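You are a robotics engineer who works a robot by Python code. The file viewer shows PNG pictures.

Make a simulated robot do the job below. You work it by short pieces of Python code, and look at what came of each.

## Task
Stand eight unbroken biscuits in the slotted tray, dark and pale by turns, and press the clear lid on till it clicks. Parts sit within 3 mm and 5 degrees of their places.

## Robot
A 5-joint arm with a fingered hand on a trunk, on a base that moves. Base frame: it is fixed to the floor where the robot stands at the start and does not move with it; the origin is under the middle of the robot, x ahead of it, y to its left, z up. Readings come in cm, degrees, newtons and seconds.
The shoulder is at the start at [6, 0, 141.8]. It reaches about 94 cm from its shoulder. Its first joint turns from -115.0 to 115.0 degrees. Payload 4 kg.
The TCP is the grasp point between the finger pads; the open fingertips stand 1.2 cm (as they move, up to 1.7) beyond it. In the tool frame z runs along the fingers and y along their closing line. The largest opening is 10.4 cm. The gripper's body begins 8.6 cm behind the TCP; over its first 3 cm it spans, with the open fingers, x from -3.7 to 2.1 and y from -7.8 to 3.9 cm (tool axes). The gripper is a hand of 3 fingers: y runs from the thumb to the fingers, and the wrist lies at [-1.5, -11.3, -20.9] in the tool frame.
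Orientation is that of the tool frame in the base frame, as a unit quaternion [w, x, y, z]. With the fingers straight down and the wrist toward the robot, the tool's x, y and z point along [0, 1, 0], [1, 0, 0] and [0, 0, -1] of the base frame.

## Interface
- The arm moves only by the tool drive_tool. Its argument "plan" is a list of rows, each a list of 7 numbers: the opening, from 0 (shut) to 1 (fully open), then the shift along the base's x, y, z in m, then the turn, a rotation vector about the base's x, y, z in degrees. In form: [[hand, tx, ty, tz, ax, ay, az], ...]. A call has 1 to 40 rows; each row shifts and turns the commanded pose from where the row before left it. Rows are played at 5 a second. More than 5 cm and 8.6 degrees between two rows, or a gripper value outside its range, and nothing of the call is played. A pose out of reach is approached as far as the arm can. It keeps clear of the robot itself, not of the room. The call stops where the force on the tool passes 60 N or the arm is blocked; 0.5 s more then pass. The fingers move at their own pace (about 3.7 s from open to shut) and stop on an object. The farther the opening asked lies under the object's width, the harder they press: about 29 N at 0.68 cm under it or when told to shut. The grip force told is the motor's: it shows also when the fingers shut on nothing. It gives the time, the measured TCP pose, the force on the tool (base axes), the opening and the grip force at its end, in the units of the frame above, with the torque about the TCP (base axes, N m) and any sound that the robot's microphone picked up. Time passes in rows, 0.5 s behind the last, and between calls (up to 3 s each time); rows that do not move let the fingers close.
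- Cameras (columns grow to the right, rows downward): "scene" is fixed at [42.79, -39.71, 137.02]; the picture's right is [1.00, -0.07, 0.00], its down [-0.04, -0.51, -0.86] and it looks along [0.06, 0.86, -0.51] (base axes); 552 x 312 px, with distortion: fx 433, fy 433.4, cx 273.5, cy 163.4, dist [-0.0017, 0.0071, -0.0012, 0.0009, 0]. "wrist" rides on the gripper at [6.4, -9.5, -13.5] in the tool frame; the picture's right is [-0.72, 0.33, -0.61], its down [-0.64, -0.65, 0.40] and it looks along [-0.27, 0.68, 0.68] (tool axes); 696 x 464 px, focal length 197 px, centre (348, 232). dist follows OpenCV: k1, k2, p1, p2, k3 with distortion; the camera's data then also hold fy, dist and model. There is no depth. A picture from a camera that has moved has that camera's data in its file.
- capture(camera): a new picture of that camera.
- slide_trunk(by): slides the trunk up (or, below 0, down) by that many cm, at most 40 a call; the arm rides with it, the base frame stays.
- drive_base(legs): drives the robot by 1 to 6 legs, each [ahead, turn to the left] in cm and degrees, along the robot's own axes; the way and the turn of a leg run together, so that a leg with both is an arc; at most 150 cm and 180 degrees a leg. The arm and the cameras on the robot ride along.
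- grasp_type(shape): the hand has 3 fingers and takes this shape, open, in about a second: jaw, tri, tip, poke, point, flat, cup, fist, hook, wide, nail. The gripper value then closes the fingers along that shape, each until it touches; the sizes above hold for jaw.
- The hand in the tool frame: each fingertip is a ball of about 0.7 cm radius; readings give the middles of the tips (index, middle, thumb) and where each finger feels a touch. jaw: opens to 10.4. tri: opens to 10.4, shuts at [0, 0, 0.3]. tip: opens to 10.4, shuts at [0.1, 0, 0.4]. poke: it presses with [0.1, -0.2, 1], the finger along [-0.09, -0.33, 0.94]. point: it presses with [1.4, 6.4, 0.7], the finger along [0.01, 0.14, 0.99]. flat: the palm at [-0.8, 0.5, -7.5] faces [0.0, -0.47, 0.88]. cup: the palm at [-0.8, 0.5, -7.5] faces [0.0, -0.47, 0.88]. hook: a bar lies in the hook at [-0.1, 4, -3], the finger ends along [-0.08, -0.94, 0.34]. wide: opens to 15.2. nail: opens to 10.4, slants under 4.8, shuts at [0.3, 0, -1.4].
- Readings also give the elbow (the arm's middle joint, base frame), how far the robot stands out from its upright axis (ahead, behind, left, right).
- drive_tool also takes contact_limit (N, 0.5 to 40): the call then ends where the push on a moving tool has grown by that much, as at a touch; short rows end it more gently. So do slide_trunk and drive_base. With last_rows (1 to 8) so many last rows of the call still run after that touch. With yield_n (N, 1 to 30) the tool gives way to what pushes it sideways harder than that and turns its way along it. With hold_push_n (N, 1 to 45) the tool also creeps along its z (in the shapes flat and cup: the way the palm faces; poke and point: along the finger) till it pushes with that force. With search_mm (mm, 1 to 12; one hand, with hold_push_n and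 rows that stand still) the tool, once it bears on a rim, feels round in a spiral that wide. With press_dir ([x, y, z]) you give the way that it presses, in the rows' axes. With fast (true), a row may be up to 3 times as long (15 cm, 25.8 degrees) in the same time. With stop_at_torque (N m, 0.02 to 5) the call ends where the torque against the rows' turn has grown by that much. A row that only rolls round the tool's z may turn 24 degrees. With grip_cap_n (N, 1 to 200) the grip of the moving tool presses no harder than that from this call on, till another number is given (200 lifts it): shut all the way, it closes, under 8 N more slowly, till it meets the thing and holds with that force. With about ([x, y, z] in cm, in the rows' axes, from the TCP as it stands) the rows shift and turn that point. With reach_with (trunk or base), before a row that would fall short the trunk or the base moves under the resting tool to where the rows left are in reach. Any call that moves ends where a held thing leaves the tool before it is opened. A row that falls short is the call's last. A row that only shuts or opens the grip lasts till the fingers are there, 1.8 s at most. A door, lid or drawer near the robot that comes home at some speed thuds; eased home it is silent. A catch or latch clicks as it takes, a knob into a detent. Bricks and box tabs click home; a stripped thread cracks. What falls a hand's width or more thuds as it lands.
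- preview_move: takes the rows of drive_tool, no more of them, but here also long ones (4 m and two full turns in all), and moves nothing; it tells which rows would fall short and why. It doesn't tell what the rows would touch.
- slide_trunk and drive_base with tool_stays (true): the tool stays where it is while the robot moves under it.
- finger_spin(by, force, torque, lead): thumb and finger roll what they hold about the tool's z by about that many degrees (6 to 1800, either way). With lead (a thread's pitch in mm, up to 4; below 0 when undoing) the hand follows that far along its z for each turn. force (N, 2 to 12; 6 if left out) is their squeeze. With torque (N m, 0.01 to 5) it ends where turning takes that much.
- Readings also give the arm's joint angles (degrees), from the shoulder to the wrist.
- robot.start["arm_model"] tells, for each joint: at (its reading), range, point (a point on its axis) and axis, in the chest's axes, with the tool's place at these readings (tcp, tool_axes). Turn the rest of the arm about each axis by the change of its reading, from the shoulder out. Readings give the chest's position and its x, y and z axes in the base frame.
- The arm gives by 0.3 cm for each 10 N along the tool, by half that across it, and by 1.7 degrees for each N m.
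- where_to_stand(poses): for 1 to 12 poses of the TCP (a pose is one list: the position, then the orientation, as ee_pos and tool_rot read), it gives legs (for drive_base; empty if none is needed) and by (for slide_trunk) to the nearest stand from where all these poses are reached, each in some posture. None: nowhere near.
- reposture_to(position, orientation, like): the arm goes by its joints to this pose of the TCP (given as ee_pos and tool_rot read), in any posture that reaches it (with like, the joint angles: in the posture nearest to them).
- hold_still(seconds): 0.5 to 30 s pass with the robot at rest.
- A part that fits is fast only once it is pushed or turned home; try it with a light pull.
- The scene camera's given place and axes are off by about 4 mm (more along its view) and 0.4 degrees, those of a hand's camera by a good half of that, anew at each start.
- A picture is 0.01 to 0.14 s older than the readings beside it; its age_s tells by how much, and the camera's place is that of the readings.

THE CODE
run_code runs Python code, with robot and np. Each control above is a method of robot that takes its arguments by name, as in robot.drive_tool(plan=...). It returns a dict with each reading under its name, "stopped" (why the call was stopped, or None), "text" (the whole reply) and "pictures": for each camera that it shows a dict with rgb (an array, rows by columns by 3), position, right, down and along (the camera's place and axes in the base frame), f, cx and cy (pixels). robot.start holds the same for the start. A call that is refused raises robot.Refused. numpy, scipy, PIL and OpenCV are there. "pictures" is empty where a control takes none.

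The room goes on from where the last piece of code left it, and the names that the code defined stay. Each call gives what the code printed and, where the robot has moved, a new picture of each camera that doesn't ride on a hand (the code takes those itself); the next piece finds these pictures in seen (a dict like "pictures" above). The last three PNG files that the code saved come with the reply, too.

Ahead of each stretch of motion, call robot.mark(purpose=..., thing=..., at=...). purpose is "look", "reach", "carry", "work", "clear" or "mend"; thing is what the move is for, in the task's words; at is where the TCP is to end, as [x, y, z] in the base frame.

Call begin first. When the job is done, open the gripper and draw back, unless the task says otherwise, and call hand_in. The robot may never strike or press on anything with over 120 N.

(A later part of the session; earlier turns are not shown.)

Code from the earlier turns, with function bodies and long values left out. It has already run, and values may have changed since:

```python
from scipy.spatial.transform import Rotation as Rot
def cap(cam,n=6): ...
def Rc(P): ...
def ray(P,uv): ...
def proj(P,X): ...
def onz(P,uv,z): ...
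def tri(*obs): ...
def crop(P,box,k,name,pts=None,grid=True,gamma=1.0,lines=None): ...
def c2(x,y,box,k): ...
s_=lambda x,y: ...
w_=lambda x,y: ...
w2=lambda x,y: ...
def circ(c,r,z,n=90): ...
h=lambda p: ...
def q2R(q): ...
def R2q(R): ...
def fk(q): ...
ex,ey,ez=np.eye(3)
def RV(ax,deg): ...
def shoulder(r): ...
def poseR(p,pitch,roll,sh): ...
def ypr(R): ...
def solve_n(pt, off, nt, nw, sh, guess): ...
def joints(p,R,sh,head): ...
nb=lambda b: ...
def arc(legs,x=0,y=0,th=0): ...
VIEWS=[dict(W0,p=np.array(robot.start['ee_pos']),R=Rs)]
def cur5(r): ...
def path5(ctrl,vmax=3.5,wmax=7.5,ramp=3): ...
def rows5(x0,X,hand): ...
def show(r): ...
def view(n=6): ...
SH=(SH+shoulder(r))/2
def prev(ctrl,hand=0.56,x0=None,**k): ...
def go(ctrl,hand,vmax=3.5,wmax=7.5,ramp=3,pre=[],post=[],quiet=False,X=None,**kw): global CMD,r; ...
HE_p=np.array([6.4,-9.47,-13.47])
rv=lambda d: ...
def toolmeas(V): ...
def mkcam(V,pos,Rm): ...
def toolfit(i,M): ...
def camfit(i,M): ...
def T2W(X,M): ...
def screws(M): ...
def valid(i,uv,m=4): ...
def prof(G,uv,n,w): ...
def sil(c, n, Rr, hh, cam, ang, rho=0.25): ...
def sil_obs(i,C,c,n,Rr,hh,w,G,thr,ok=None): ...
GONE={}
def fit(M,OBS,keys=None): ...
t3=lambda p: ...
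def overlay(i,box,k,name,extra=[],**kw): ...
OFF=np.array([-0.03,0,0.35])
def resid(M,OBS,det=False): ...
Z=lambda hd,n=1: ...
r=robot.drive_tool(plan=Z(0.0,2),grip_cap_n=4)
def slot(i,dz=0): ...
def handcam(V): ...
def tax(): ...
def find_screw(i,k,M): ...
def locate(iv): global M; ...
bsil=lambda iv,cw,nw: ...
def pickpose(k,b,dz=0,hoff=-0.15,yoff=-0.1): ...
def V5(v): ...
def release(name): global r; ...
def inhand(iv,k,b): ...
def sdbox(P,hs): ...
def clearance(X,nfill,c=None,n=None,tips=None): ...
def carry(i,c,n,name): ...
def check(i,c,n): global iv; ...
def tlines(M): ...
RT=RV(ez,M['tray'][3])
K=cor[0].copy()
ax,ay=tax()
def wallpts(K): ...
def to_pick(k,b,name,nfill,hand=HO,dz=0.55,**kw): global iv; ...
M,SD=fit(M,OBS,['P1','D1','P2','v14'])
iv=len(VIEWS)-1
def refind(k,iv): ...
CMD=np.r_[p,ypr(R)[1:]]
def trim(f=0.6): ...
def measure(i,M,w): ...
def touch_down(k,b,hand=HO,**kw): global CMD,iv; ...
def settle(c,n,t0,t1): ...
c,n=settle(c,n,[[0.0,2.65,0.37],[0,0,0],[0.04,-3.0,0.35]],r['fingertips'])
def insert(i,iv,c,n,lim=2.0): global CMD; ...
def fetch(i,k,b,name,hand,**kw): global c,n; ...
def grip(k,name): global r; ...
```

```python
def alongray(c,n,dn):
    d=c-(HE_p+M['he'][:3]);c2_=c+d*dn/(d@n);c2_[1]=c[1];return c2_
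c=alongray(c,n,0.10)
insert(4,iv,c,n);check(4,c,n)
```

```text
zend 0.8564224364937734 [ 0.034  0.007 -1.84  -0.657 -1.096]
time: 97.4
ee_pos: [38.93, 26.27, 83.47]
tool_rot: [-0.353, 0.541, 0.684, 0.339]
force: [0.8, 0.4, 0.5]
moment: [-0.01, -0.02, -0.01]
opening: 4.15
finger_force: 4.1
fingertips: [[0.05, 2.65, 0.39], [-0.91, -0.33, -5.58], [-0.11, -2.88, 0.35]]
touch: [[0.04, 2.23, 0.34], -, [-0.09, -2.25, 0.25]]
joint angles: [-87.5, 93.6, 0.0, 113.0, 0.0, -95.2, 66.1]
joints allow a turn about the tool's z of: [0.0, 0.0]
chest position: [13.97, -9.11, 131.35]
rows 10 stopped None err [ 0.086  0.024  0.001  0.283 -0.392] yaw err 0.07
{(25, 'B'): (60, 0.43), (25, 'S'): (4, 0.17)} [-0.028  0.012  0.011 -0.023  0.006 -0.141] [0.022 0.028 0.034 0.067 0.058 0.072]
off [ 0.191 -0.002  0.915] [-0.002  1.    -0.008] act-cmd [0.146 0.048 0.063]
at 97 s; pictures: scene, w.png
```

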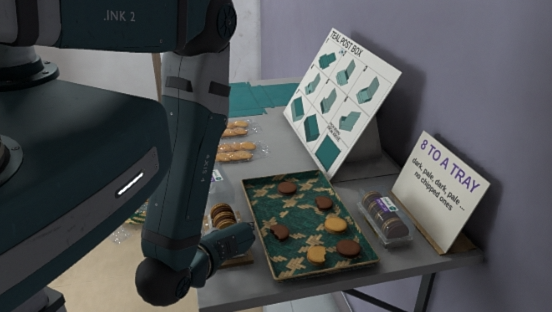

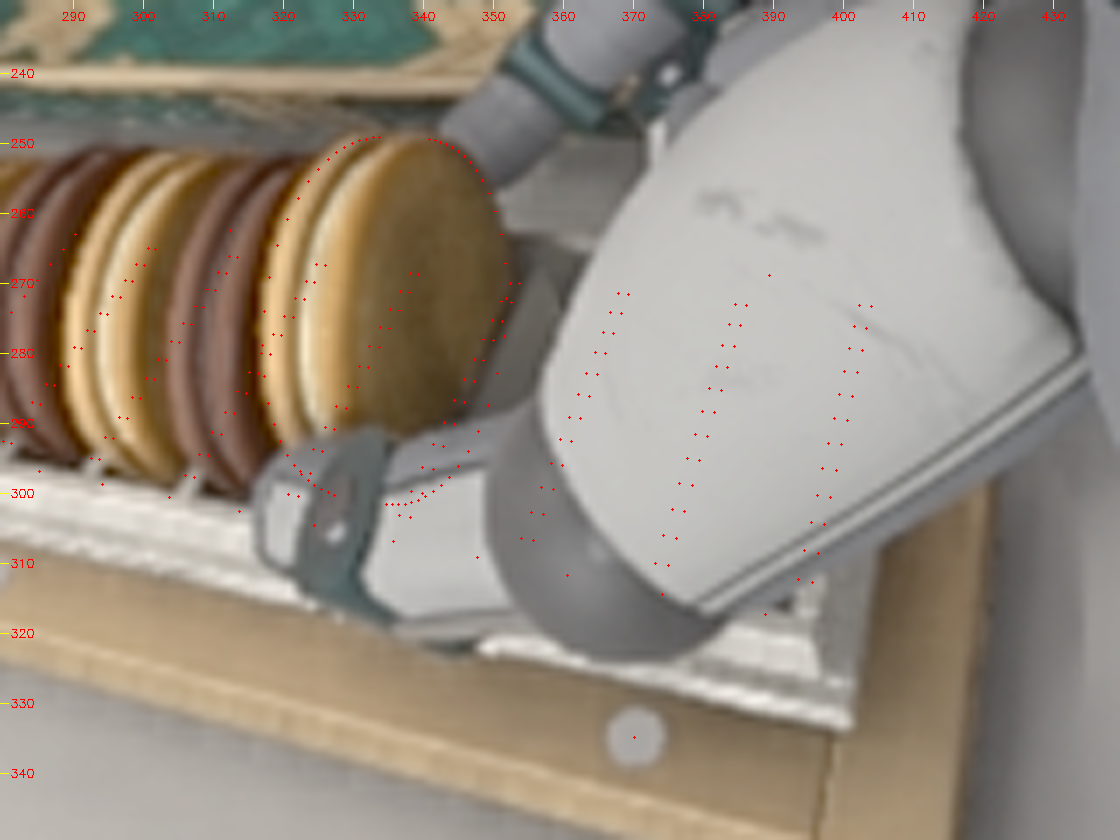

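```python
release('pale biscuit');assert r['opening']>5.5;trim()
to_pick('D1',34,'dark biscuit',5,hand=0.52,dz=0.8,yoff=0.0)
```

```text
time: 98.7
ee_pos: [38.93, 26.28, 83.48]
tool_rot: [-0.353, 0.541, 0.684, 0.339]
force: [0.5, 0.6, 0.4]
mean force: [-0.02, 0.18, 0.35]
moment: [0.01, 0.01, 0.02]
opening: 5.9
finger_force: 0.0
fingertips: [[-0.1, 3.51, 0.36], [-0.87, -0.43, -4.76], [0.03, -3.81, 0.31]]
joint angles: [-87.5, 93.6, 0.0, 113.0, 0.0, -95.2, 66.1]
joints allow a turn about the tool's z of: [0.0, 0.0]
chest position: [13.97, -9.12, 131.35]
{'tips': np.float64(0.6), 'cam': np.float64(3.9), 'palm': np.float64(2.8)} [ 0.6  1.1  2.1  3.8  3.8  3.5  3.3  3.3  3.5  4.   4.7  5.5  6.5  7.6  8.7  9.4 10.1 10.9 11.3 10.9 10.6 10.2 10. ]
time: 103.9
ee_pos: [51.83, 43.46, 82.44]
tool_rot: [0.294, -0.065, 0.953, 0.021]
force: [-0.6, 0.3, -0.5]
moment: [0.01, 0.0, 0.0]
opening: 5.34
finger_force: 0.0
fingertips: [[0.01, 3.43, 0.4], [-0.89, -0.45, -4.71], [0.04, -3.48, 0.29]]
joint angles: [-90.8, 81.1, 0.0, 80.3, 0.0, -30.2, -48.5]
joints allow a turn about the tool's z of: [0.0, 0.0]
chest position: [13.97, -9.11, 131.35]
rows 23 stopped None err [-0.171 -0.056 -0.01  -0.26  -0.235] yaw err 0.25
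{(26, 'B'): (18, 0.25)} [ 0.017 -0.281 -0.072 -0.013  0.003 -0.013] [0.051 0.07  0.058 0.072 0.07  0.072]
act-cmd [-0.164 -0.344 -0.026]
biscuit rel. pinch [-0.352  0.314  1.157]
tips rel. biscuit [[-0.249  3.125  1.095]
 [-2.523 -0.679  5.82 ]
 [-0.588 -3.777  1.161]]
at 104 s; pictures: scene, w.png
```

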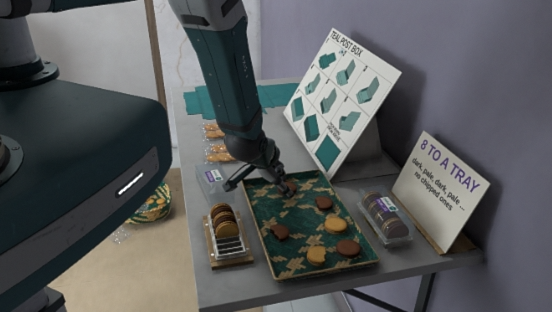

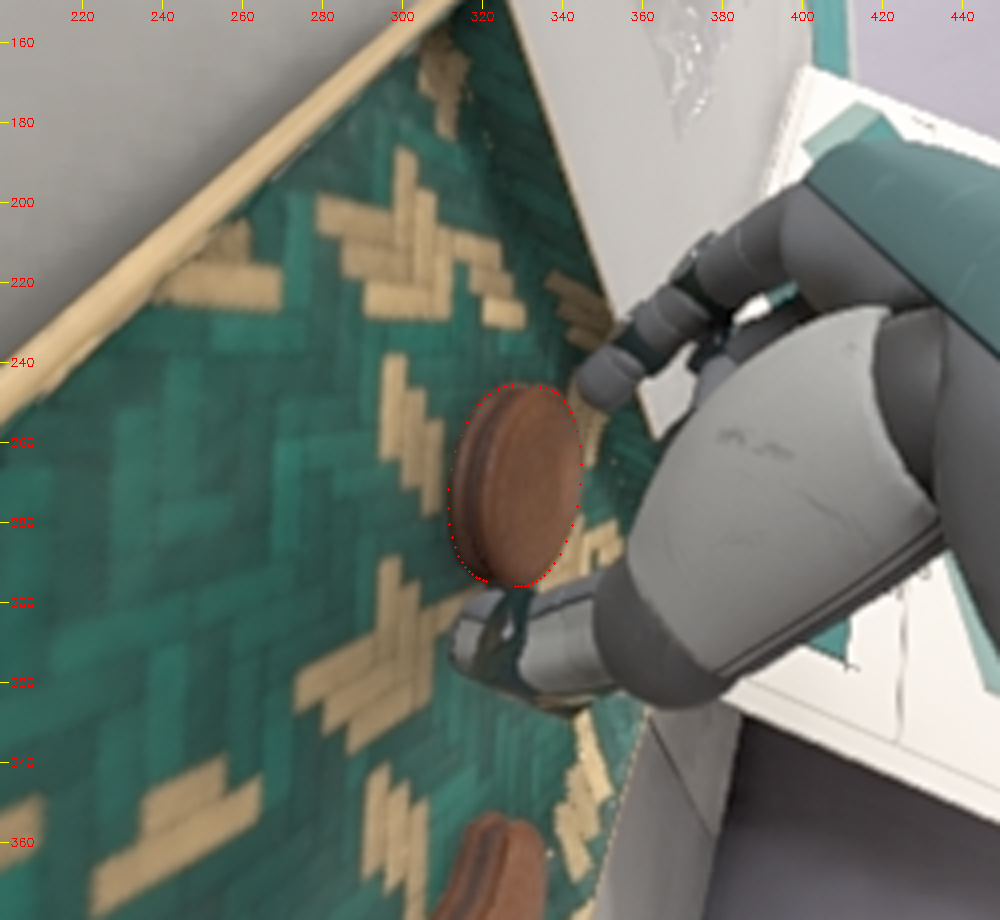

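```python
M['v26']=np.zeros(6);M['D1']=refind('D1',26)
print('to wall',(K[:2]-M['D1'])@ay[:2])
def fetch(i,k,b,name,hand,**kw):
    global c,n
    c,n=touch_down(k,b,hand,**kw)
    c=alongray(c,n,0.6*(0.33-(c-OFF)@n))
    c[1]=grip(k,name)-0.01;c=c+0.02*n;t0=r['fingertips']
    carry(i,c,n,name);c,n=settle(c,n,t0,r['fingertips']);check(i,c,n)
fetch(5,'D1',34,'dark biscuit',0.52,yoff=0.15,hoff=-0.2)
```

```text
moved [0.055 0.387] 20 0.25679696639443966
to wall 4.352342083631324
time: 106.0
ee_pos: [51.93, 43.87, 81.69]
tool_rot: [0.294, -0.065, 0.953, 0.022]
force: [0.1, 0.1, 0.6]
moment: [0.06, -0.01, 0.02]
opening: 5.39
finger_force: 0.0
fingertips: [[0.09, 3.29, 0.33], [-0.89, -0.45, -4.71], [0.04, -3.48, 0.29]]
touch: [[0.53, 4.64, -0.79], -, -]
joint angles: [-90.9, 82.7, 0.0, 78.0, 0.0, -29.5, -48.4]
joints allow a turn about the tool's z of: [0.0, 0.0]
chest position: [13.97, -9.12, 131.35]
stopped in row 8: the force on the tool changed by as much as was asked; the commanded pose now lies on the row's line, as far along as the tool got
rows 10 stopped stopped in row 8: the force on the tool changed by as much as was asked; the commanded pose now lies on the row's line, as far along as the tool got err [-0.096  0.123  0.3   -0.353 -0.156] yaw err 0.26
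{(27, 'B'): (14, 0.18)} [ 0.087 -0.013  0.034  0.002 -0.011 -0.01 ] [0.052 0.048 0.046 0.07  0.071 0.071]
biscuit rel. pinch [-0.197  0.056  0.463]
touch-based minus visual [np.float64(-1.6787120362954342)] [[0.53, 4.64, -0.79], None, None]
Traceback (most recent call last):
  File "code42", line 10, in <module>
    fetch(5,'D1',34,'dark biscuit',0.52,yoff=0.15,hoff=-0.2)
    ~~~~~^^^^^^^^^^^^^^^^^^^^^^^^^^^^^^^^^^^^^^^^^^^^^^^^^^^
  File "code42", line 6, in fetch
    c,n=touch_down(k,b,hand,**kw)
        ~~~~~~~~~~^^^^^^^^^^^^^^^
  File "code36", line 17, in touch_down
    assert (c-OFF)@n<0.46
           ^^^^^^^^^^^^^^
AssertionError
at 106 s; pictures: scene
```

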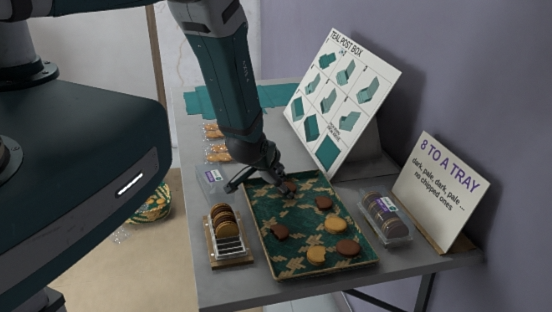

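```python
X=np.array([pickpose('D1',34,z,hoff=-0.2,yoff=y) for z,y in((0.07,.2),(0.02,.33),(-.04,.36),(-.1,.36),(-.16,.36),(-.22,.36),(-.28,.36))])
go(None,0.52,X=X,contact_limit=1.5)
W=view();iv=len(VIEWS)-1;W['dmin']=9;M['v%d'%iv]=M['v27']*.5;M['D1']=refind('D1',iv);c,n=inhand(iv,'D1',34);p,R=toolfit(iv,M);CMD=np.r_[p,ypr(R)[1:]]
overlay(iv,(270,200,400,350),7,'w.png',gamma=.7)
```

```text
time: 107.6
ee_pos: [51.84, 43.43, 81.61]
tool_rot: [0.292, -0.065, 0.954, 0.017]
force: [0.1, 0.4, 1.1]
moment: [0.01, -0.01, -0.04]
opening: 5.41
finger_force: 0.1
fingertips: [[0.0, 3.37, 0.33], [-0.89, -0.45, -4.71], [0.04, -3.48, 0.29]]
touch: [-, -, [0.32, -4.04, 1.17]]
joint angles: [-90.7, 82.5, 0.0, 78.5, 0.0, -29.4, -48.5]
joints allow a turn about the tool's z of: [0.0, 0.0]
chest position: [13.96, -9.12, 131.35]
stopped in row 6: the force on the tool changed by as much as was asked; the commanded pose now lies on the row's line, as far along as the tool got
rows 7 stopped stopped in row 6: the force on the tool changed by as much as was asked; the commanded pose now lies on the row's line, as far along as the tool got err [-0.213 -0.109  0.24   0.245 -0.269] yaw err 0.12
moved [-0.107 -0.091] 15 0.1494325650067805
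biscuit rel. pinch [-0.172  0.412  0.301]
at 108 s; pictures: scene, w.png
```

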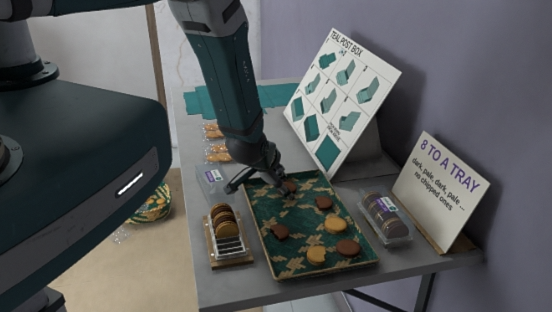

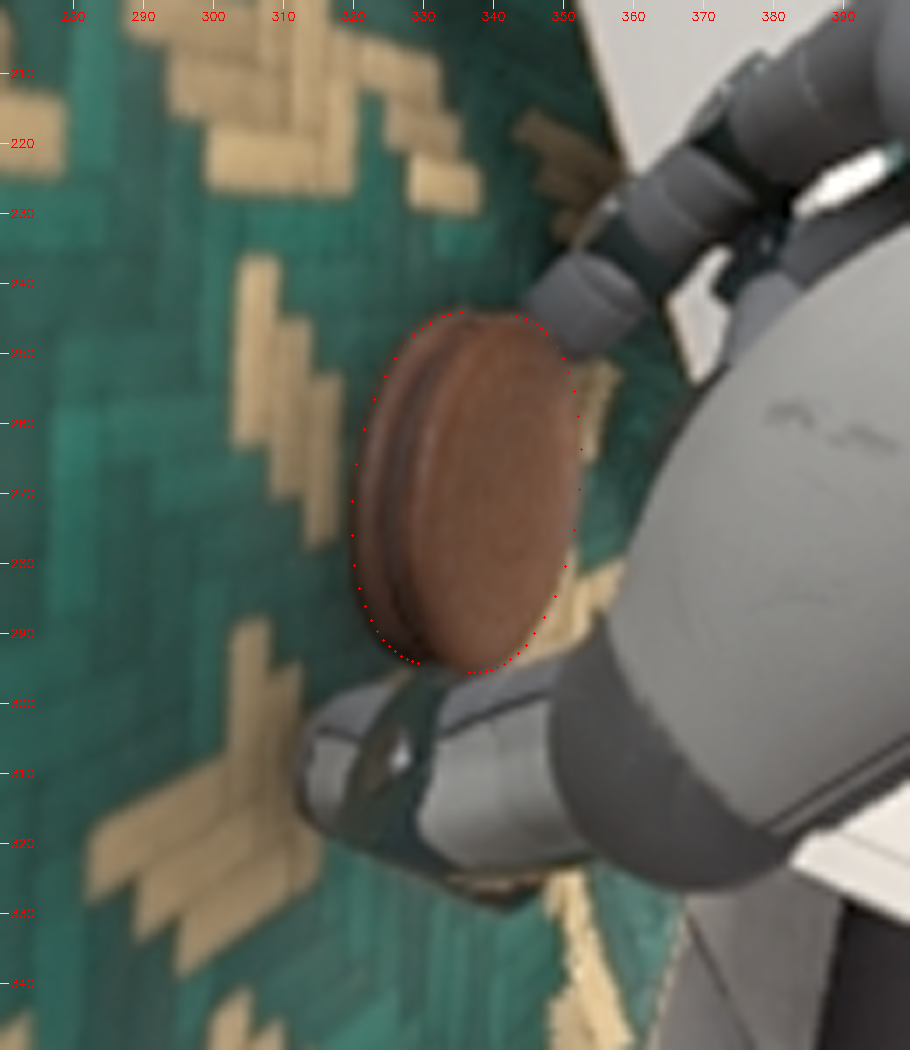

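```python
c[1]=grip('D1','dark biscuit')-0.01;c=c+0.02*n;t0=r['fingertips']
carry(5,c,n,'dark biscuit');c,n=settle(c,n,t0,r['fingertips']);check(5,c,n)
```

```text
time: 109.5
ee_pos: [51.83, 43.45, 81.62]
tool_rot: [0.294, -0.064, 0.954, 0.018]
force: [0.4, 0.8, 1.0]
mean force: [0.05, 0.27, 1.14]
moment: [-0.01, -0.01, -0.01]
opening: 4.26
finger_force: 4.2
fingertips: [[-0.06, 2.64, 0.31], [-0.88, -0.32, -5.46], [-0.04, -2.98, 0.36]]
touch: [[0.12, 2.32, 0.5], -, [-0.03, -2.42, 0.27]]
joint angles: [-90.7, 82.5, 0.0, 78.5, 0.0, -29.5, -48.5]
joints allow a turn about the tool's z of: [0.0, 0.0]
chest position: [13.97, -9.11, 131.35]
{'tips': np.float64(1.3), 'cam': np.float64(3.6), 'palm': np.float64(5.1), 'bis': np.float64(0.5)} [10.5 10.4 10.2  9.9  9.6  9.1  8.7  8.4  8.4  7.7  6.9  6.1  5.4  4.6  4.   3.5  3.1  2.9  1.9  1.1  0.7  0.5] phi 5.397593773786549
time: 115.0
ee_pos: [39.06, 24.65, 85.45]
tool_rot: [-0.334, 0.549, 0.691, 0.332]
force: [0.6, 0.0, 0.5]
moment: [-0.02, 0.02, 0.01]
opening: 4.19
finger_force: 3.8
fingertips: [[-0.06, 2.64, 0.31], [-0.88, -0.32, -5.46], [-0.04, -2.98, 0.36]]
touch: [[0.09, 2.2, 0.4], -, [0.0, -2.43, 0.28]]
joint angles: [-86.1, 90.1, 0.0, 118.9, 0.0, -96.1, 63.8]
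joints allow a turn about the tool's z of: [0.0, 0.0]
chest position: [13.97, -9.12, 131.35]
rows 22 stopped None err [-0.07   0.084 -0.076  0.048  0.126] yaw err 0.12
{(29, 'S'): (4, 0.08)} [ 0.072 -0.009  0.014 -0.003 -0.014  0.001] [0.027 0.033 0.044 0.067 0.072 0.067]
off [ 0.016 -0.041  3.008] [-0.002  1.     0.002] act-cmd [0.005 0.081 0.007]
at 115 s; pictures: scene, w.png
```

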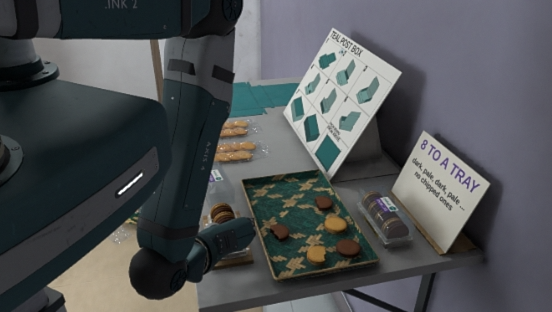

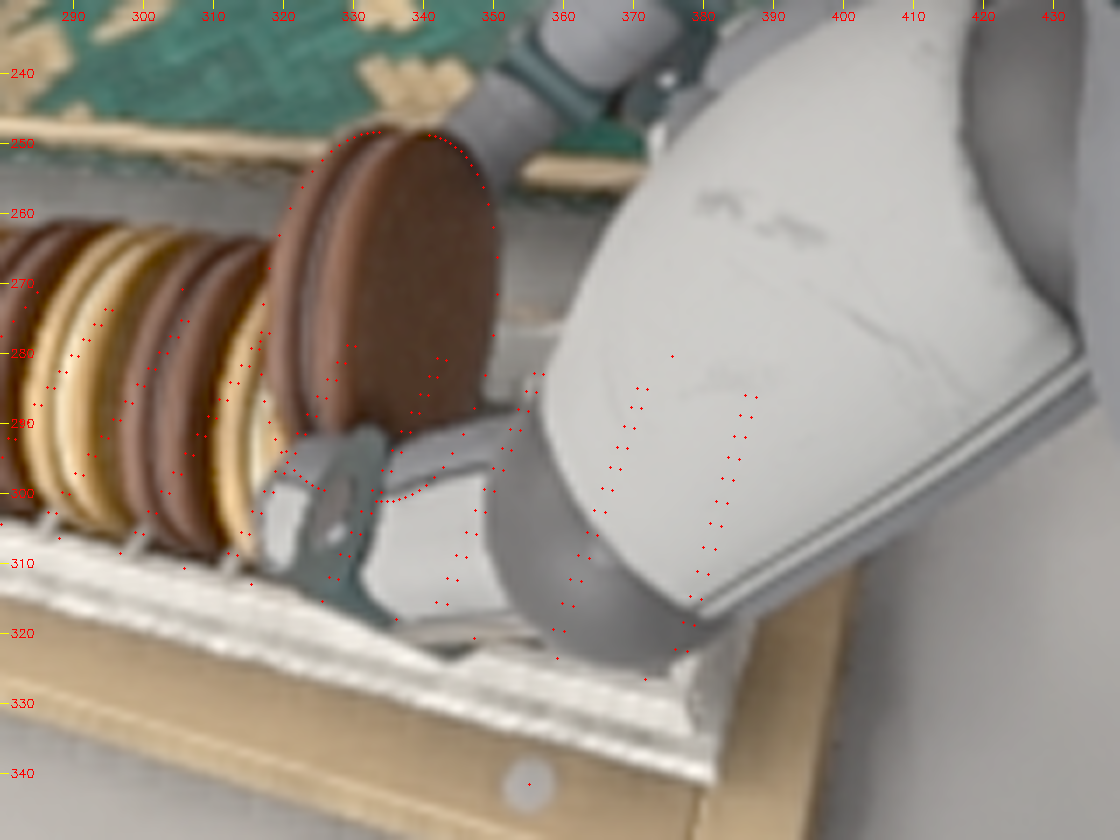

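```python
def insert(i,iv,c,n,lim=2.0):
    global CMD
    p,R=toolfit(iv,M);CMD[:3]+=RT@(np.array([.5,.8,.8])*(RT.T@(p-CMD[:3])));CMD[3:]=.5*CMD[3:]+.5*ypr(R)[1:]
    xe,Re,e=solve_n(slot(i,1),c,n,tax()[1],SH,CMD[3:]);assert e<.01
    tz=((VIEWS[iv]['tips']-c)@Re.T)[:,2];zend=max(0.75-tz[0],0.85-tz[2],0.6);print('zend',zend,xe-CMD)
    z0=(p+R@c-slot(i))[2]
    zs=np.r_[z0-0.15,np.linspace(z0-0.35,zend+0.12,max(2,int(np.ceil((z0-zend)/0.28)))),zend]
    X=np.array([solve_n(slot(i,z)-0.01*tax()[1],c,n,tax()[1],SH,CMD[3:])[0] for z in zs])
    return go(None,0.0,X=X,contact_limit=lim)
c=alongray(c,n,-0.03)
insert(5,iv,c,n);check(5,c,n)
```

```text
zend 0.9858938158217616 [-0.017  0.085 -2.054  0.282  0.237]
time: 117.3
ee_pos: [39.24, 24.71, 83.49]
tool_rot: [-0.335, 0.548, 0.691, 0.331]
force: [-0.8, 0.1, -0.1]
moment: [0.02, -0.01, 0.03]
opening: 4.13
finger_force: 3.9
fingertips: [[-0.06, 2.64, 0.31], [-0.88, -0.32, -5.46], [-0.14, -2.96, 0.35]]
touch: [[0.0, 2.21, 0.39], -, [-0.05, -2.35, 0.28]]
joint angles: [-86.1, 93.1, 0.0, 115.2, 0.0, -95.4, 63.8]
joints allow a turn about the tool's z of: [0.0, 0.0]
chest position: [13.97, -9.12, 131.35]
rows 10 stopped None err [ 0.127  0.005  0.026 -0.193 -0.085] yaw err 0.19
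{(30, 'B'): (36, 0.26), (30, 'S'): (2, 0.33)} [-0.02   0.003  0.075  0.008  0.02  -0.044] [0.038 0.036 0.045 0.068 0.066 0.072]
off [ 0.106 -0.01   1.123] [-0.004  1.     0.003] act-cmd [0.106 0.017 0.136]
at 117 s; pictures: scene, w.png
```

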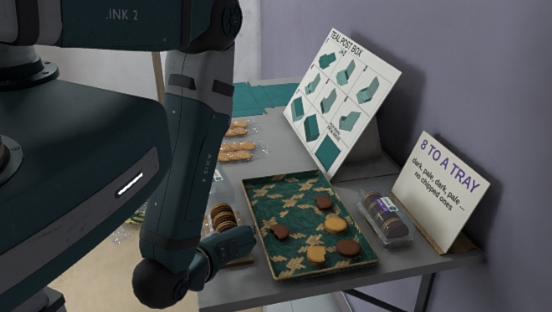

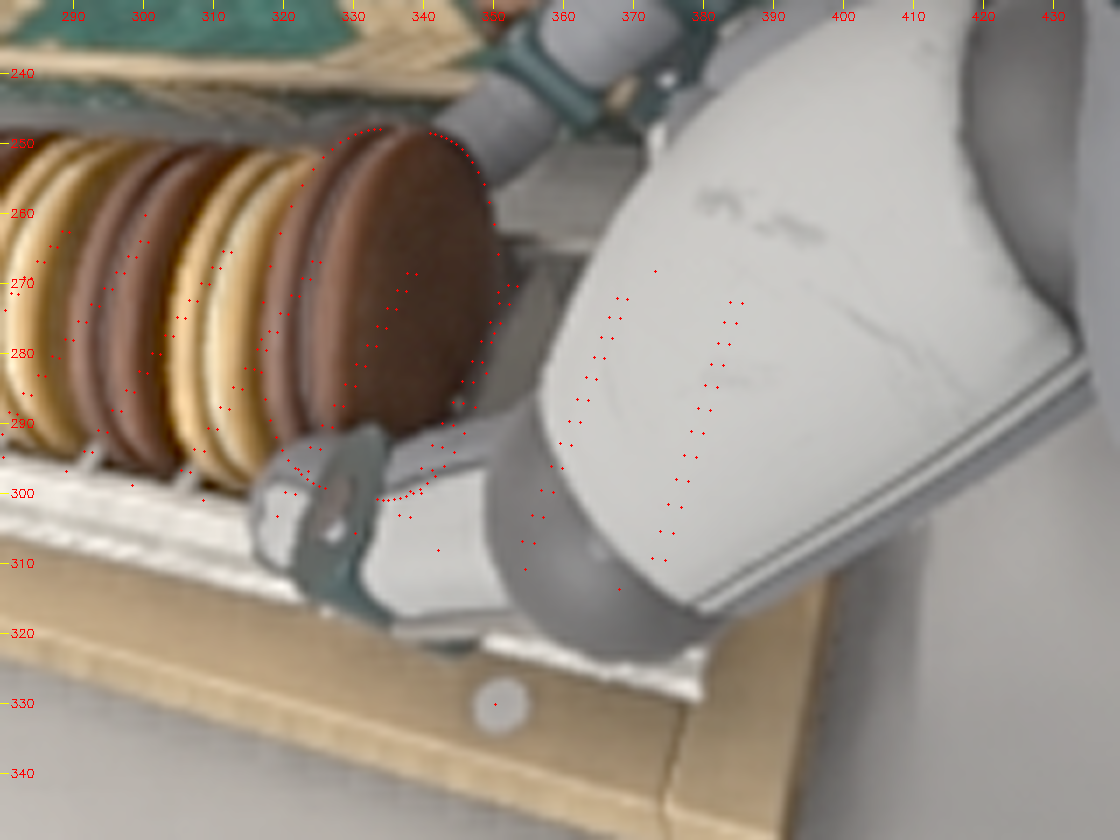

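```python
release('dark biscuit');assert r['opening']>5.5;trim()
to_pick('P3',38,'pale biscuit',6,hand=0.53,dz=0.7)
```

```text
time: 118.5
ee_pos: [39.25, 24.71, 83.5]
tool_rot: [-0.334, 0.549, 0.691, 0.332]
force: [0.2, 0.1, 0.0]
mean force: [0.04, -0.03, 0.06]
moment: [0.02, 0.01, 0.02]
opening: 5.91
finger_force: 0.0
fingertips: [[-0.02, 3.65, 0.46], [-0.99, -0.36, -4.82], [0.0, -3.81, 0.22]]
joint angles: [-86.1, 93.0, 0.0, 115.3, 0.0, -95.4, 63.8]
joints allow a turn about the tool's z of: [0.0, 0.0]
chest position: [13.97, -9.12, 131.35]
{'tips': np.float64(0.6), 'cam': np.float64(5.9), 'palm': np.float64(3.8)} [ 0.6  1.1  2.1  3.8  3.9  3.6  3.6  4.   4.7  5.7  6.9  8.2  9.5 10.9 12.3 13.8 15.2 16.4 17.2 16.8 16.5 16.4 16.3]
time: 123.6
ee_pos: [60.28, 29.56, 82.37]
tool_rot: [0.325, 0.03, 0.945, -0.009]
force: [-0.2, 0.5, -0.6]
moment: [0.02, 0.03, -0.03]
opening: 5.44
finger_force: 0.0
fingertips: [[0.01, 3.44, 0.43], [-0.94, -0.4, -4.65], [-0.01, -3.44, 0.29]]
joint angles: [-76.9, 78.7, 0.0, 93.9, 0.0, -43.7, -52.2]
joints allow a turn about the tool's z of: [0.0, 0.0]
chest position: [13.97, -9.11, 131.35]
rows 23 stopped None err [-0.228 -0.012  0.036 -0.081  0.163] yaw err 0.23
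{(31, 'B'): (47, 0.32)} [ 0.083 -0.072  0.004  0.012 -0.005 -0.025] [0.047 0.018 0.027 0.069 0.069 0.075]
act-cmd [-0.126 -0.126 -0.052]
biscuit rel. pinch [-0.268  0.03   1.028]
tips rel. biscuit [[ 0.558  3.371  0.95 ]
 [-2.658  0.184  5.528]
 [-1.128 -3.3    1.053]]
at 124 s; pictures: scene, w.png
```

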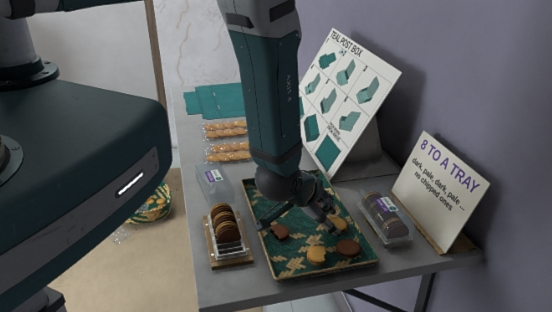

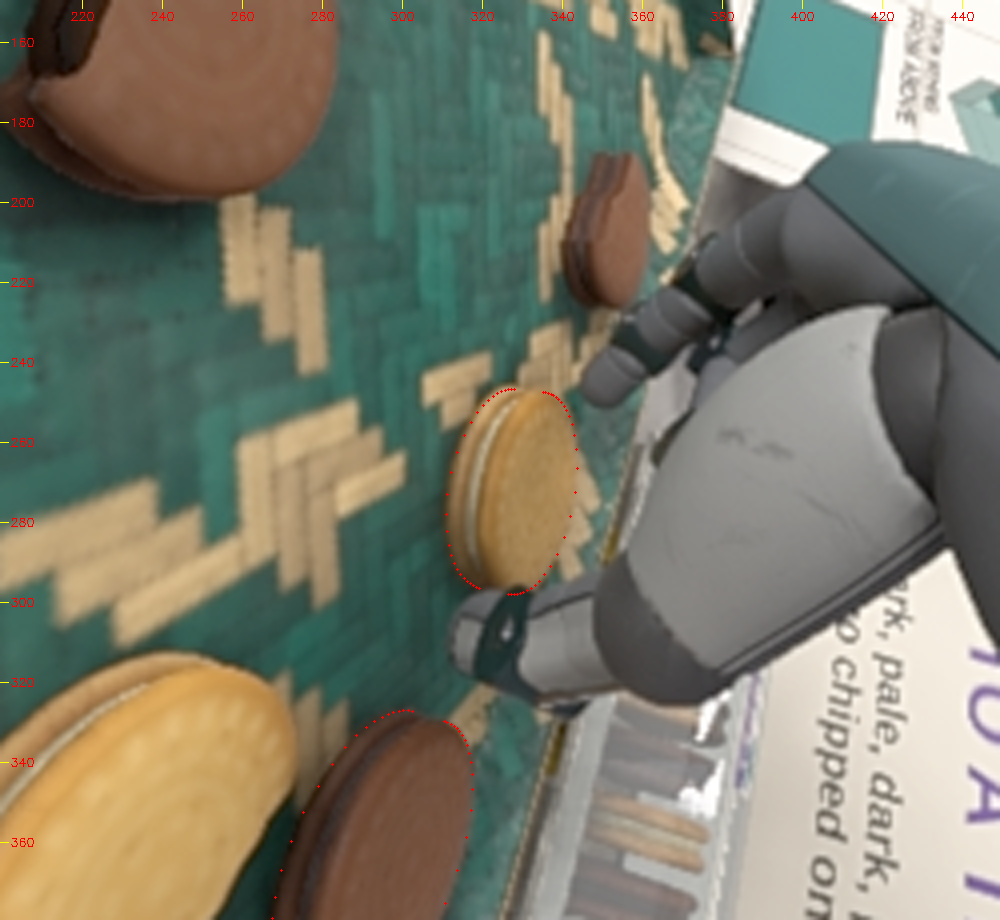

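```python
fetch(6,'P3',38,'pale biscuit',0.53,hoff=-0.2,yoff=-0.08)
```

```text
time: 125.7
ee_pos: [60.51, 29.66, 81.5]
tool_rot: [0.326, 0.03, 0.945, -0.009]
force: [0.4, 0.0, -0.5]
moment: [0.0, -0.02, 0.04]
opening: 5.45
finger_force: 0.1
fingertips: [[0.01, 3.44, 0.43], [-0.94, -0.4, -4.65], [-0.04, -3.59, 0.31]]
joint angles: [-76.9, 80.0, 0.0, 92.3, 0.0, -43.4, -52.2]
joints allow a turn about the tool's z of: [0.0, 0.0]
chest position: [13.97, -9.11, 131.35]
stopped in row 8: the force on the tool changed by as much as was asked; the commanded pose now lies on the row's line, as far along as the tool got
rows 10 stopped stopped in row 8: the force on the tool changed by as much as was asked; the commanded pose now lies on the row's line, as far along as the tool got err [ 0.054  0.105  0.126 -0.152  0.057] yaw err 0.14
{(32, 'B'): (42, 0.26)} [-0.004 -0.078 -0.043  0.01   0.012 -0.022] [0.037 0.017 0.024 0.068 0.07  0.074]
biscuit rel. pinch [-0.088 -0.141  0.273]
touch-based minus visual [] None
time: 127.2
ee_pos: [60.51, 29.66, 81.51]
tool_rot: [0.326, 0.03, 0.945, -0.009]
force: [0.2, 0.1, 1.3]
mean force: [-0.01, -0.11, 0.27]
moment: [-0.02, 0.0, -0.01]
opening: 4.15
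finger_force: 4.3
fingertips: [[-0.01, 2.65, 0.46], [-0.85, -0.44, -5.28], [-0.07, -3.0, 0.34]]
touch: [[0.09, 2.22, 0.39], -, [-0.03, -2.51, 0.36]]
joint angles: [-76.9, 80.0, 0.0, 92.3, 0.0, -43.4, -52.2]
joints allow a turn about the tool's z of: [0.0, 0.0]
chest position: [13.97, -9.11, 131.35]
{'tips': np.float64(1.3), 'cam': np.float64(5.7), 'palm': np.float64(6.2), 'bis': np.float64(0.5)} [17.2 17.2 17.  16.6 16.1 15.1 14.  12.8 11.5 10.3  9.   7.7  6.5  5.5  4.6  3.9  3.3  2.   1.1  0.7  0.5] phi 3.9077410633564837
time: 131.7
ee_pos: [39.37, 23.04, 85.68]
tool_rot: [-0.317, 0.566, 0.697, 0.307]
force: [-0.7, -0.4, 0.2]
moment: [-0.03, 0.07, 0.01]
opening: 4.08
finger_force: 3.8
fingertips: [[-0.01, 2.65, 0.46], [-0.85, -0.27, -5.57], [-0.07, -3.0, 0.34]]
touch: [[0.02, 2.21, 0.4], -, [-0.1, -2.41, 0.31]]
joint angles: [-84.5, 87.8, 0.0, 122.5, 0.0, -93.7, 61.7]
joints allow a turn about the tool's z of: [0.0, 0.0]
chest position: [13.97, -9.11, 131.36]
rows 21 stopped None err [-0.045  0.042  0.158 -0.206  0.15 ] yaw err 0.24
{(33, 'S'): (4, 0.09)} [-0.009  0.038  0.004  0.005  0.002  0.005] [0.025 0.037 0.045 0.067 0.068 0.067]
off [ 0.011 -0.089  3.189] [-0.004  1.     0.004] act-cmd [0.008 0.031 0.187]
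at 132 s; pictures: scene, w.png
```

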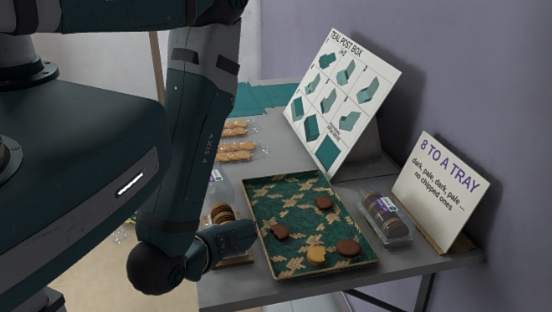

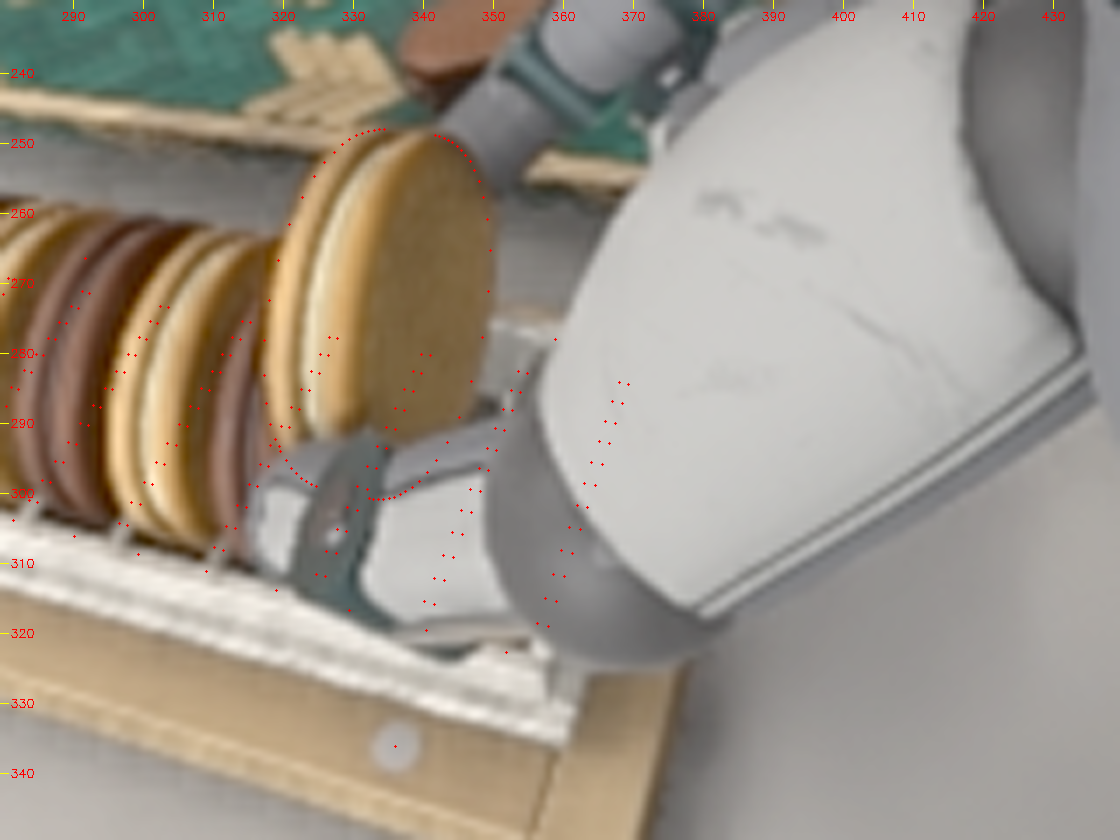

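```python
insert(6,iv,c,n);check(6,c,n)
```

```text
zend 0.9029748603214452 [-0.021  0.094 -2.15   0.317  0.185]
time: 134.1
ee_pos: [39.25, 23.1, 83.23]
tool_rot: [-0.317, 0.567, 0.697, 0.302]
force: [0.6, 0.2, 0.0]
moment: [0.01, 0.01, 0.03]
opening: 4.17
finger_force: 4.3
fingertips: [[-0.01, 2.65, 0.46], [-0.85, -0.27, -5.57], [-0.1, -3.03, 0.29]]
touch: [[0.06, 2.14, 0.39], -, [-0.25, -2.41, 0.31]]
joint angles: [-84.7, 91.1, 0.0, 118.5, 0.0, -92.5, 61.9]
joints allow a turn about the tool's z of: [0.0, 0.0]
chest position: [13.97, -9.11, 131.35]
rows 11 stopped None err [-0.148 -0.007 -0.194  0.144 -0.038] yaw err 0.25
{(34, 'B'): (19, 0.14), (34, 'S'): (2, 0.1)} [ 0.021  0.005  0.073  0.014 -0.014 -0.022] [0.029 0.036 0.039 0.07  0.064 0.065]
off [-0.041 -0.004  0.891] [-0.005  1.    -0.002] act-cmd [-0.038  0.001 -0.011]
at 134 s; pictures: scene, w.png
```

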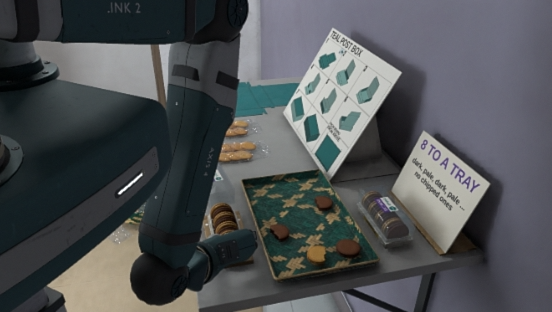

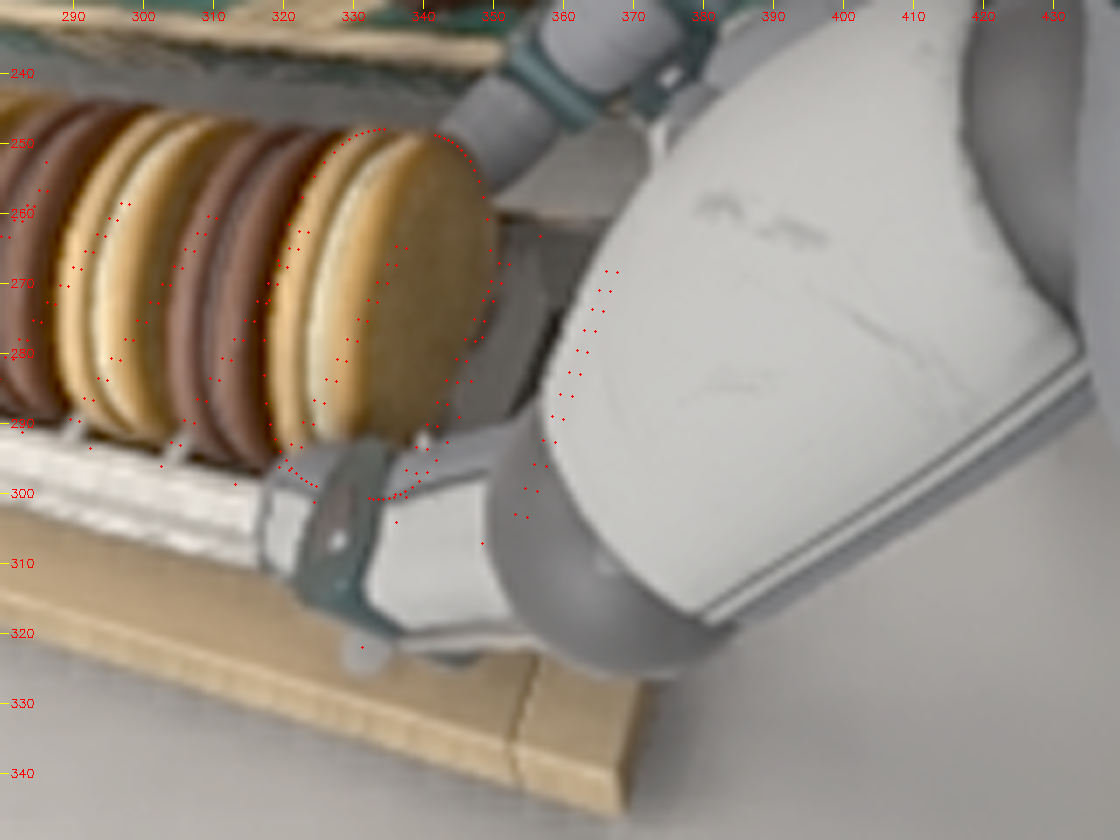

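```python
release('pale biscuit');assert r['opening']>5.5;trim()
to_pick('D4',40,'dark biscuit',7,hand=0.53,dz=0.7,yoff=-0.15)
```

```text
time: 135.2
ee_pos: [39.09, 23.2, 83.31]
tool_rot: [-0.317, 0.567, 0.697, 0.302]
force: [0.7, 0.2, 0.7]
mean force: [-0.11, 0.21, 0.24]
moment: [-0.01, -0.01, 0.03]
opening: 5.81
finger_force: 0.1
fingertips: [[-0.05, 3.56, 0.37], [-0.92, -0.47, -4.72], [0.01, -3.66, 0.22]]
joint angles: [-84.8, 91.1, 0.0, 118.4, 0.0, -92.5, 61.9]
joints allow a turn about the tool's z of: [0.0, 0.0]
chest position: [13.97, -9.12, 131.35]
{'tips': np.float64(0.6), 'cam': np.float64(8.3), 'palm': np.float64(4.9)} [ 0.6  1.   2.1  3.8  3.9  3.9  4.2  4.9  5.9  6.9  8.   9.4 10.8 12.4 14.  15.4 16.6 17.6 17.3 16.9 16.5 16.4]
time: 140.1
ee_pos: [61.4, 22.62, 82.34]
tool_rot: [0.342, 0.067, 0.937, -0.023]
force: [0.5, -0.9, -0.7]
moment: [-0.04, -0.04, -0.02]
opening: 5.45
finger_force: 0.1
fingertips: [[-0.03, 3.4, 0.35], [-0.9, -0.4, -4.66], [0.07, -3.55, 0.34]]
joint angles: [-71.2, 78.2, 0.0, 101.4, 0.0, -52.1, -54.3]
joints allow a turn about the tool's z of: [0.0, 0.0]
chest position: [13.97, -9.11, 131.35]
rows 22 stopped None err [-0.135  0.094  0.014 -0.179  0.039] yaw err 0.11
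{(35, 'B'): (18, 0.35)} [ 0.017 -0.076 -0.017 -0.006 -0.002 -0.012] [0.05  0.044 0.035 0.07  0.069 0.071]
act-cmd [-0.027 -0.022 -0.012]
biscuit rel. pinch [-0.172 -0.129  1.069]
tips rel. biscuit [[ 0.928  3.406  1.078]
 [-2.688  0.575  5.461]
 [-1.305 -3.176  1.002]]
at 140 s; pictures: scene, w.png
```

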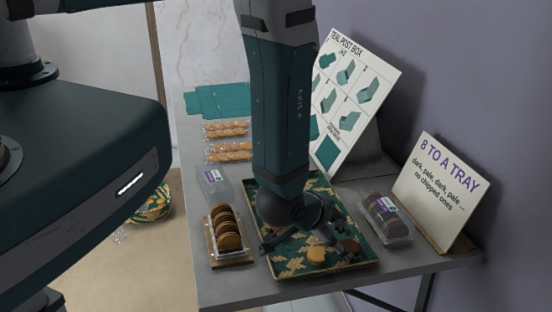

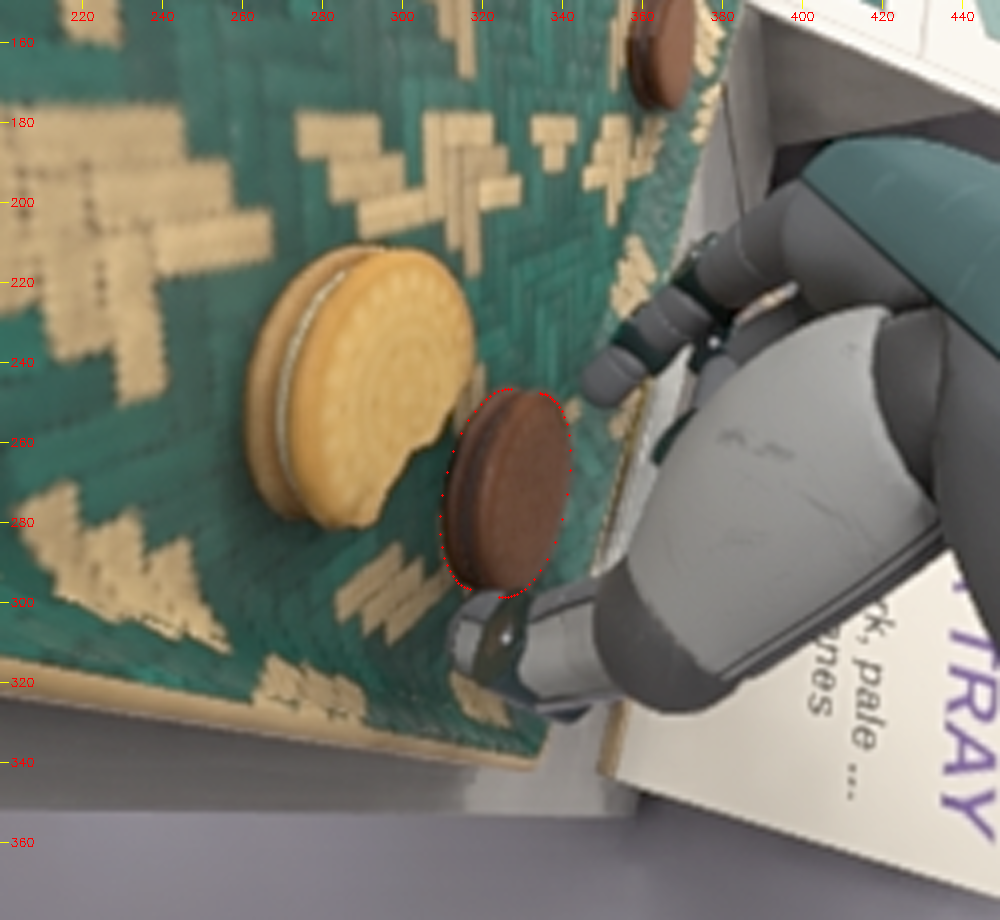

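```python
fetch(7,'D4',40,'dark biscuit',0.53,hoff=-0.2,yoff=-0.13)
```

```text
time: 142.0
ee_pos: [61.42, 22.63, 81.47]
tool_rot: [0.342, 0.067, 0.937, -0.023]
force: [-1.0, 0.4, 0.7]
moment: [-0.03, 0.0, 0.01]
opening: 5.45
finger_force: 0.0
fingertips: [[-0.03, 3.4, 0.35], [-0.9, -0.4, -4.66], [0.07, -3.55, 0.34]]
touch: [-, -, [0.3, -3.94, 1.14]]
joint angles: [-71.2, 79.5, 0.0, 100.3, 0.0, -52.2, -54.3]
joints allow a turn about the tool's z of: [0.0, 0.0]
chest position: [13.97, -9.12, 131.35]
stopped in row 7: the force on the tool changed by as much as was asked; the commanded pose now lies on the row's line, as far along as the tool got
rows 10 stopped stopped in row 7: the force on the tool changed by as much as was asked; the commanded pose now lies on the row's line, as far along as the tool got err [-0.063  0.116  0.104 -0.179  0.039] yaw err 0.08
{(36, 'B'): (10, 0.36)} [ 0.023 -0.035  0.008 -0.001 -0.005 -0.009] [0.051 0.045 0.036 0.07  0.069 0.07 ]
biscuit rel. pinch [-0.192 -0.126  0.234]
touch-based minus visual [np.float64(0.016285739960210044)] [None, None, [0.3, -3.94, 1.14]]
time: 143.5
ee_pos: [61.41, 22.64, 81.46]
tool_rot: [0.342, 0.067, 0.937, -0.023]
force: [-0.5, 0.4, 0.5]
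mean force: [-0.2, 0.08, 0.69]
moment: [0.0, 0.04, 0.02]
opening: 4.17
finger_force: 4.2
fingertips: [[-0.06, 2.7, 0.39], [-0.94, -0.38, -5.19], [-0.1, -2.94, 0.27]]
touch: [[-0.06, 2.19, 0.38], -, [-0.06, -2.5, 0.38]]
joint angles: [-71.2, 79.5, 0.0, 100.3, 0.0, -52.2, -54.3]
joints allow a turn about the tool's z of: [0.0, 0.0]
chest position: [13.97, -9.12, 131.35]
{'tips': np.float64(1.4), 'cam': np.float64(8.1), 'palm': np.float64(7.5), 'bis': np.float64(0.5)} [17.3 17.2 17.  16.7 16.2 15.3 14.1 13.  11.7 10.5  9.3  8.1  7.1  6.1  5.1  4.2  3.3  1.9  1.1  0.7  0.5] phi 5.682788015051294
Traceback (most recent call last):
  File "code50", line 2, in <module>
    fetch(7,'D4',40,'dark biscuit',0.53,hoff=-0.2,yoff=-0.13)
    ~~~~~^^^^^^^^^^^^^^^^^^^^^^^^^^^^^^^^^^^^^^^^^^^^^^^^^^^^
  File "code42", line 9, in fetch
    carry(i,c,n,name);c,n=settle(c,n,t0,r['fingertips']);check(i,c,n)
    ~~~~~^^^^^^^^^^^^
  File "code25", line 31, in carry
    go(None,0.0,X=X)
    ~~^^^^^^^^^^^^^^
  File "code13", line 8, in go
    if not t.startswith('every row'): raise RuntimeError(t)
                                      ^^^^^^^^^^^^^^^^^^^^^
RuntimeError: would fall short: row 16, 17 (row 16: the arm would meet the robot's body; short by 0.7 cm and 3.0 degrees; another posture of the arm reaches the last pose; with reach_with the robot looks for a place from which the rows are in reach)
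fingertips at the last pose, as now bent (base frame): [[42.1, 22.3, 85.8], [39.6, 16.9, 88.4], [36.6, 21.1, 85.2]]
at 144 s; pictures: scene
```

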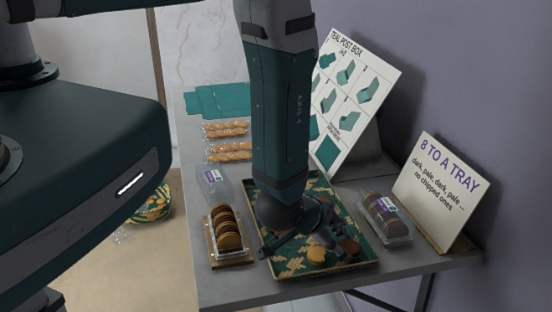

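```python
t0=r['fingertips'];ty=tax()[1];xs,R,e=solve_n(slot(7,3.0)-0.1*ty,c,n,ty,SH,[25,70])
ctrl=[CMD+V5(3*ez),np.r_[CMD[:2]*.9+xs[:2]*.1,88,CMD[3:]*.8+xs[3:]*.2],np.r_[(xs[:3]-1.0*ty+1.5*ax)[:2],88.2,xs[3:]*.97+CMD[3:]*.03],xs+V5(-0.5*ty+1.0*ez),xs]
X=path5([CMD]+ctrl,2.2,7.5,4);cl=clearance(X,7,c,n);print({k:v.min() for k,v in cl.items()},cl['bis']);assert min(v.min() for v in cl.values())>0.3
robot.mark(purpose='carry',thing='dark biscuit',at=(xs[:3]-2*ez).tolist())
go(None,0.0,X=X);c,n=settle(c,n,t0,r['fingertips']);check(7,c,n)
```

```text
{'tips': np.float64(1.4), 'cam': np.float64(8.1), 'palm': np.float64(7.4), 'bis': np.float64(0.5)} [17.3 17.2 16.9 16.4 15.6 14.5 13.2 12.  10.6  9.3  8.   6.6  5.4  4.3  3.4  2.5  1.7  1.1  0.7  0.5]
time: 148.2
ee_pos: [39.45, 21.53, 85.63]
tool_rot: [-0.293, 0.566, 0.708, 0.304]
force: [-0.1, -0.4, 0.3]
moment: [-0.02, -0.03, -0.01]
opening: 4.13
finger_force: 4.3
fingertips: [[-0.06, 2.7, 0.39], [-0.91, -0.38, -5.51], [-0.1, -2.94, 0.27]]
touch: [[-0.08, 2.1, 0.4], -, [-0.07, -2.4, 0.33]]
joint angles: [-83.1, 87.9, 0.0, 124.2, 0.0, -95.2, 58.5]
joints allow a turn about the tool's z of: [0.0, 0.0]
chest position: [13.96, -9.11, 131.35]
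rows 20 stopped None err [-0.15   0.08  -0.059  0.113 -0.209] yaw err 0.2
{(37, 'S'): (4, 0.05)} [ 0.003  0.047  0.034  0.02  -0.001  0.001] [0.026 0.041 0.052 0.071 0.068 0.066]
off [-0.031 -0.008  3.111] [-0.006  1.    -0.002] act-cmd [-0.044  0.087  0.112]
at 148 s; pictures: scene, w.png
```

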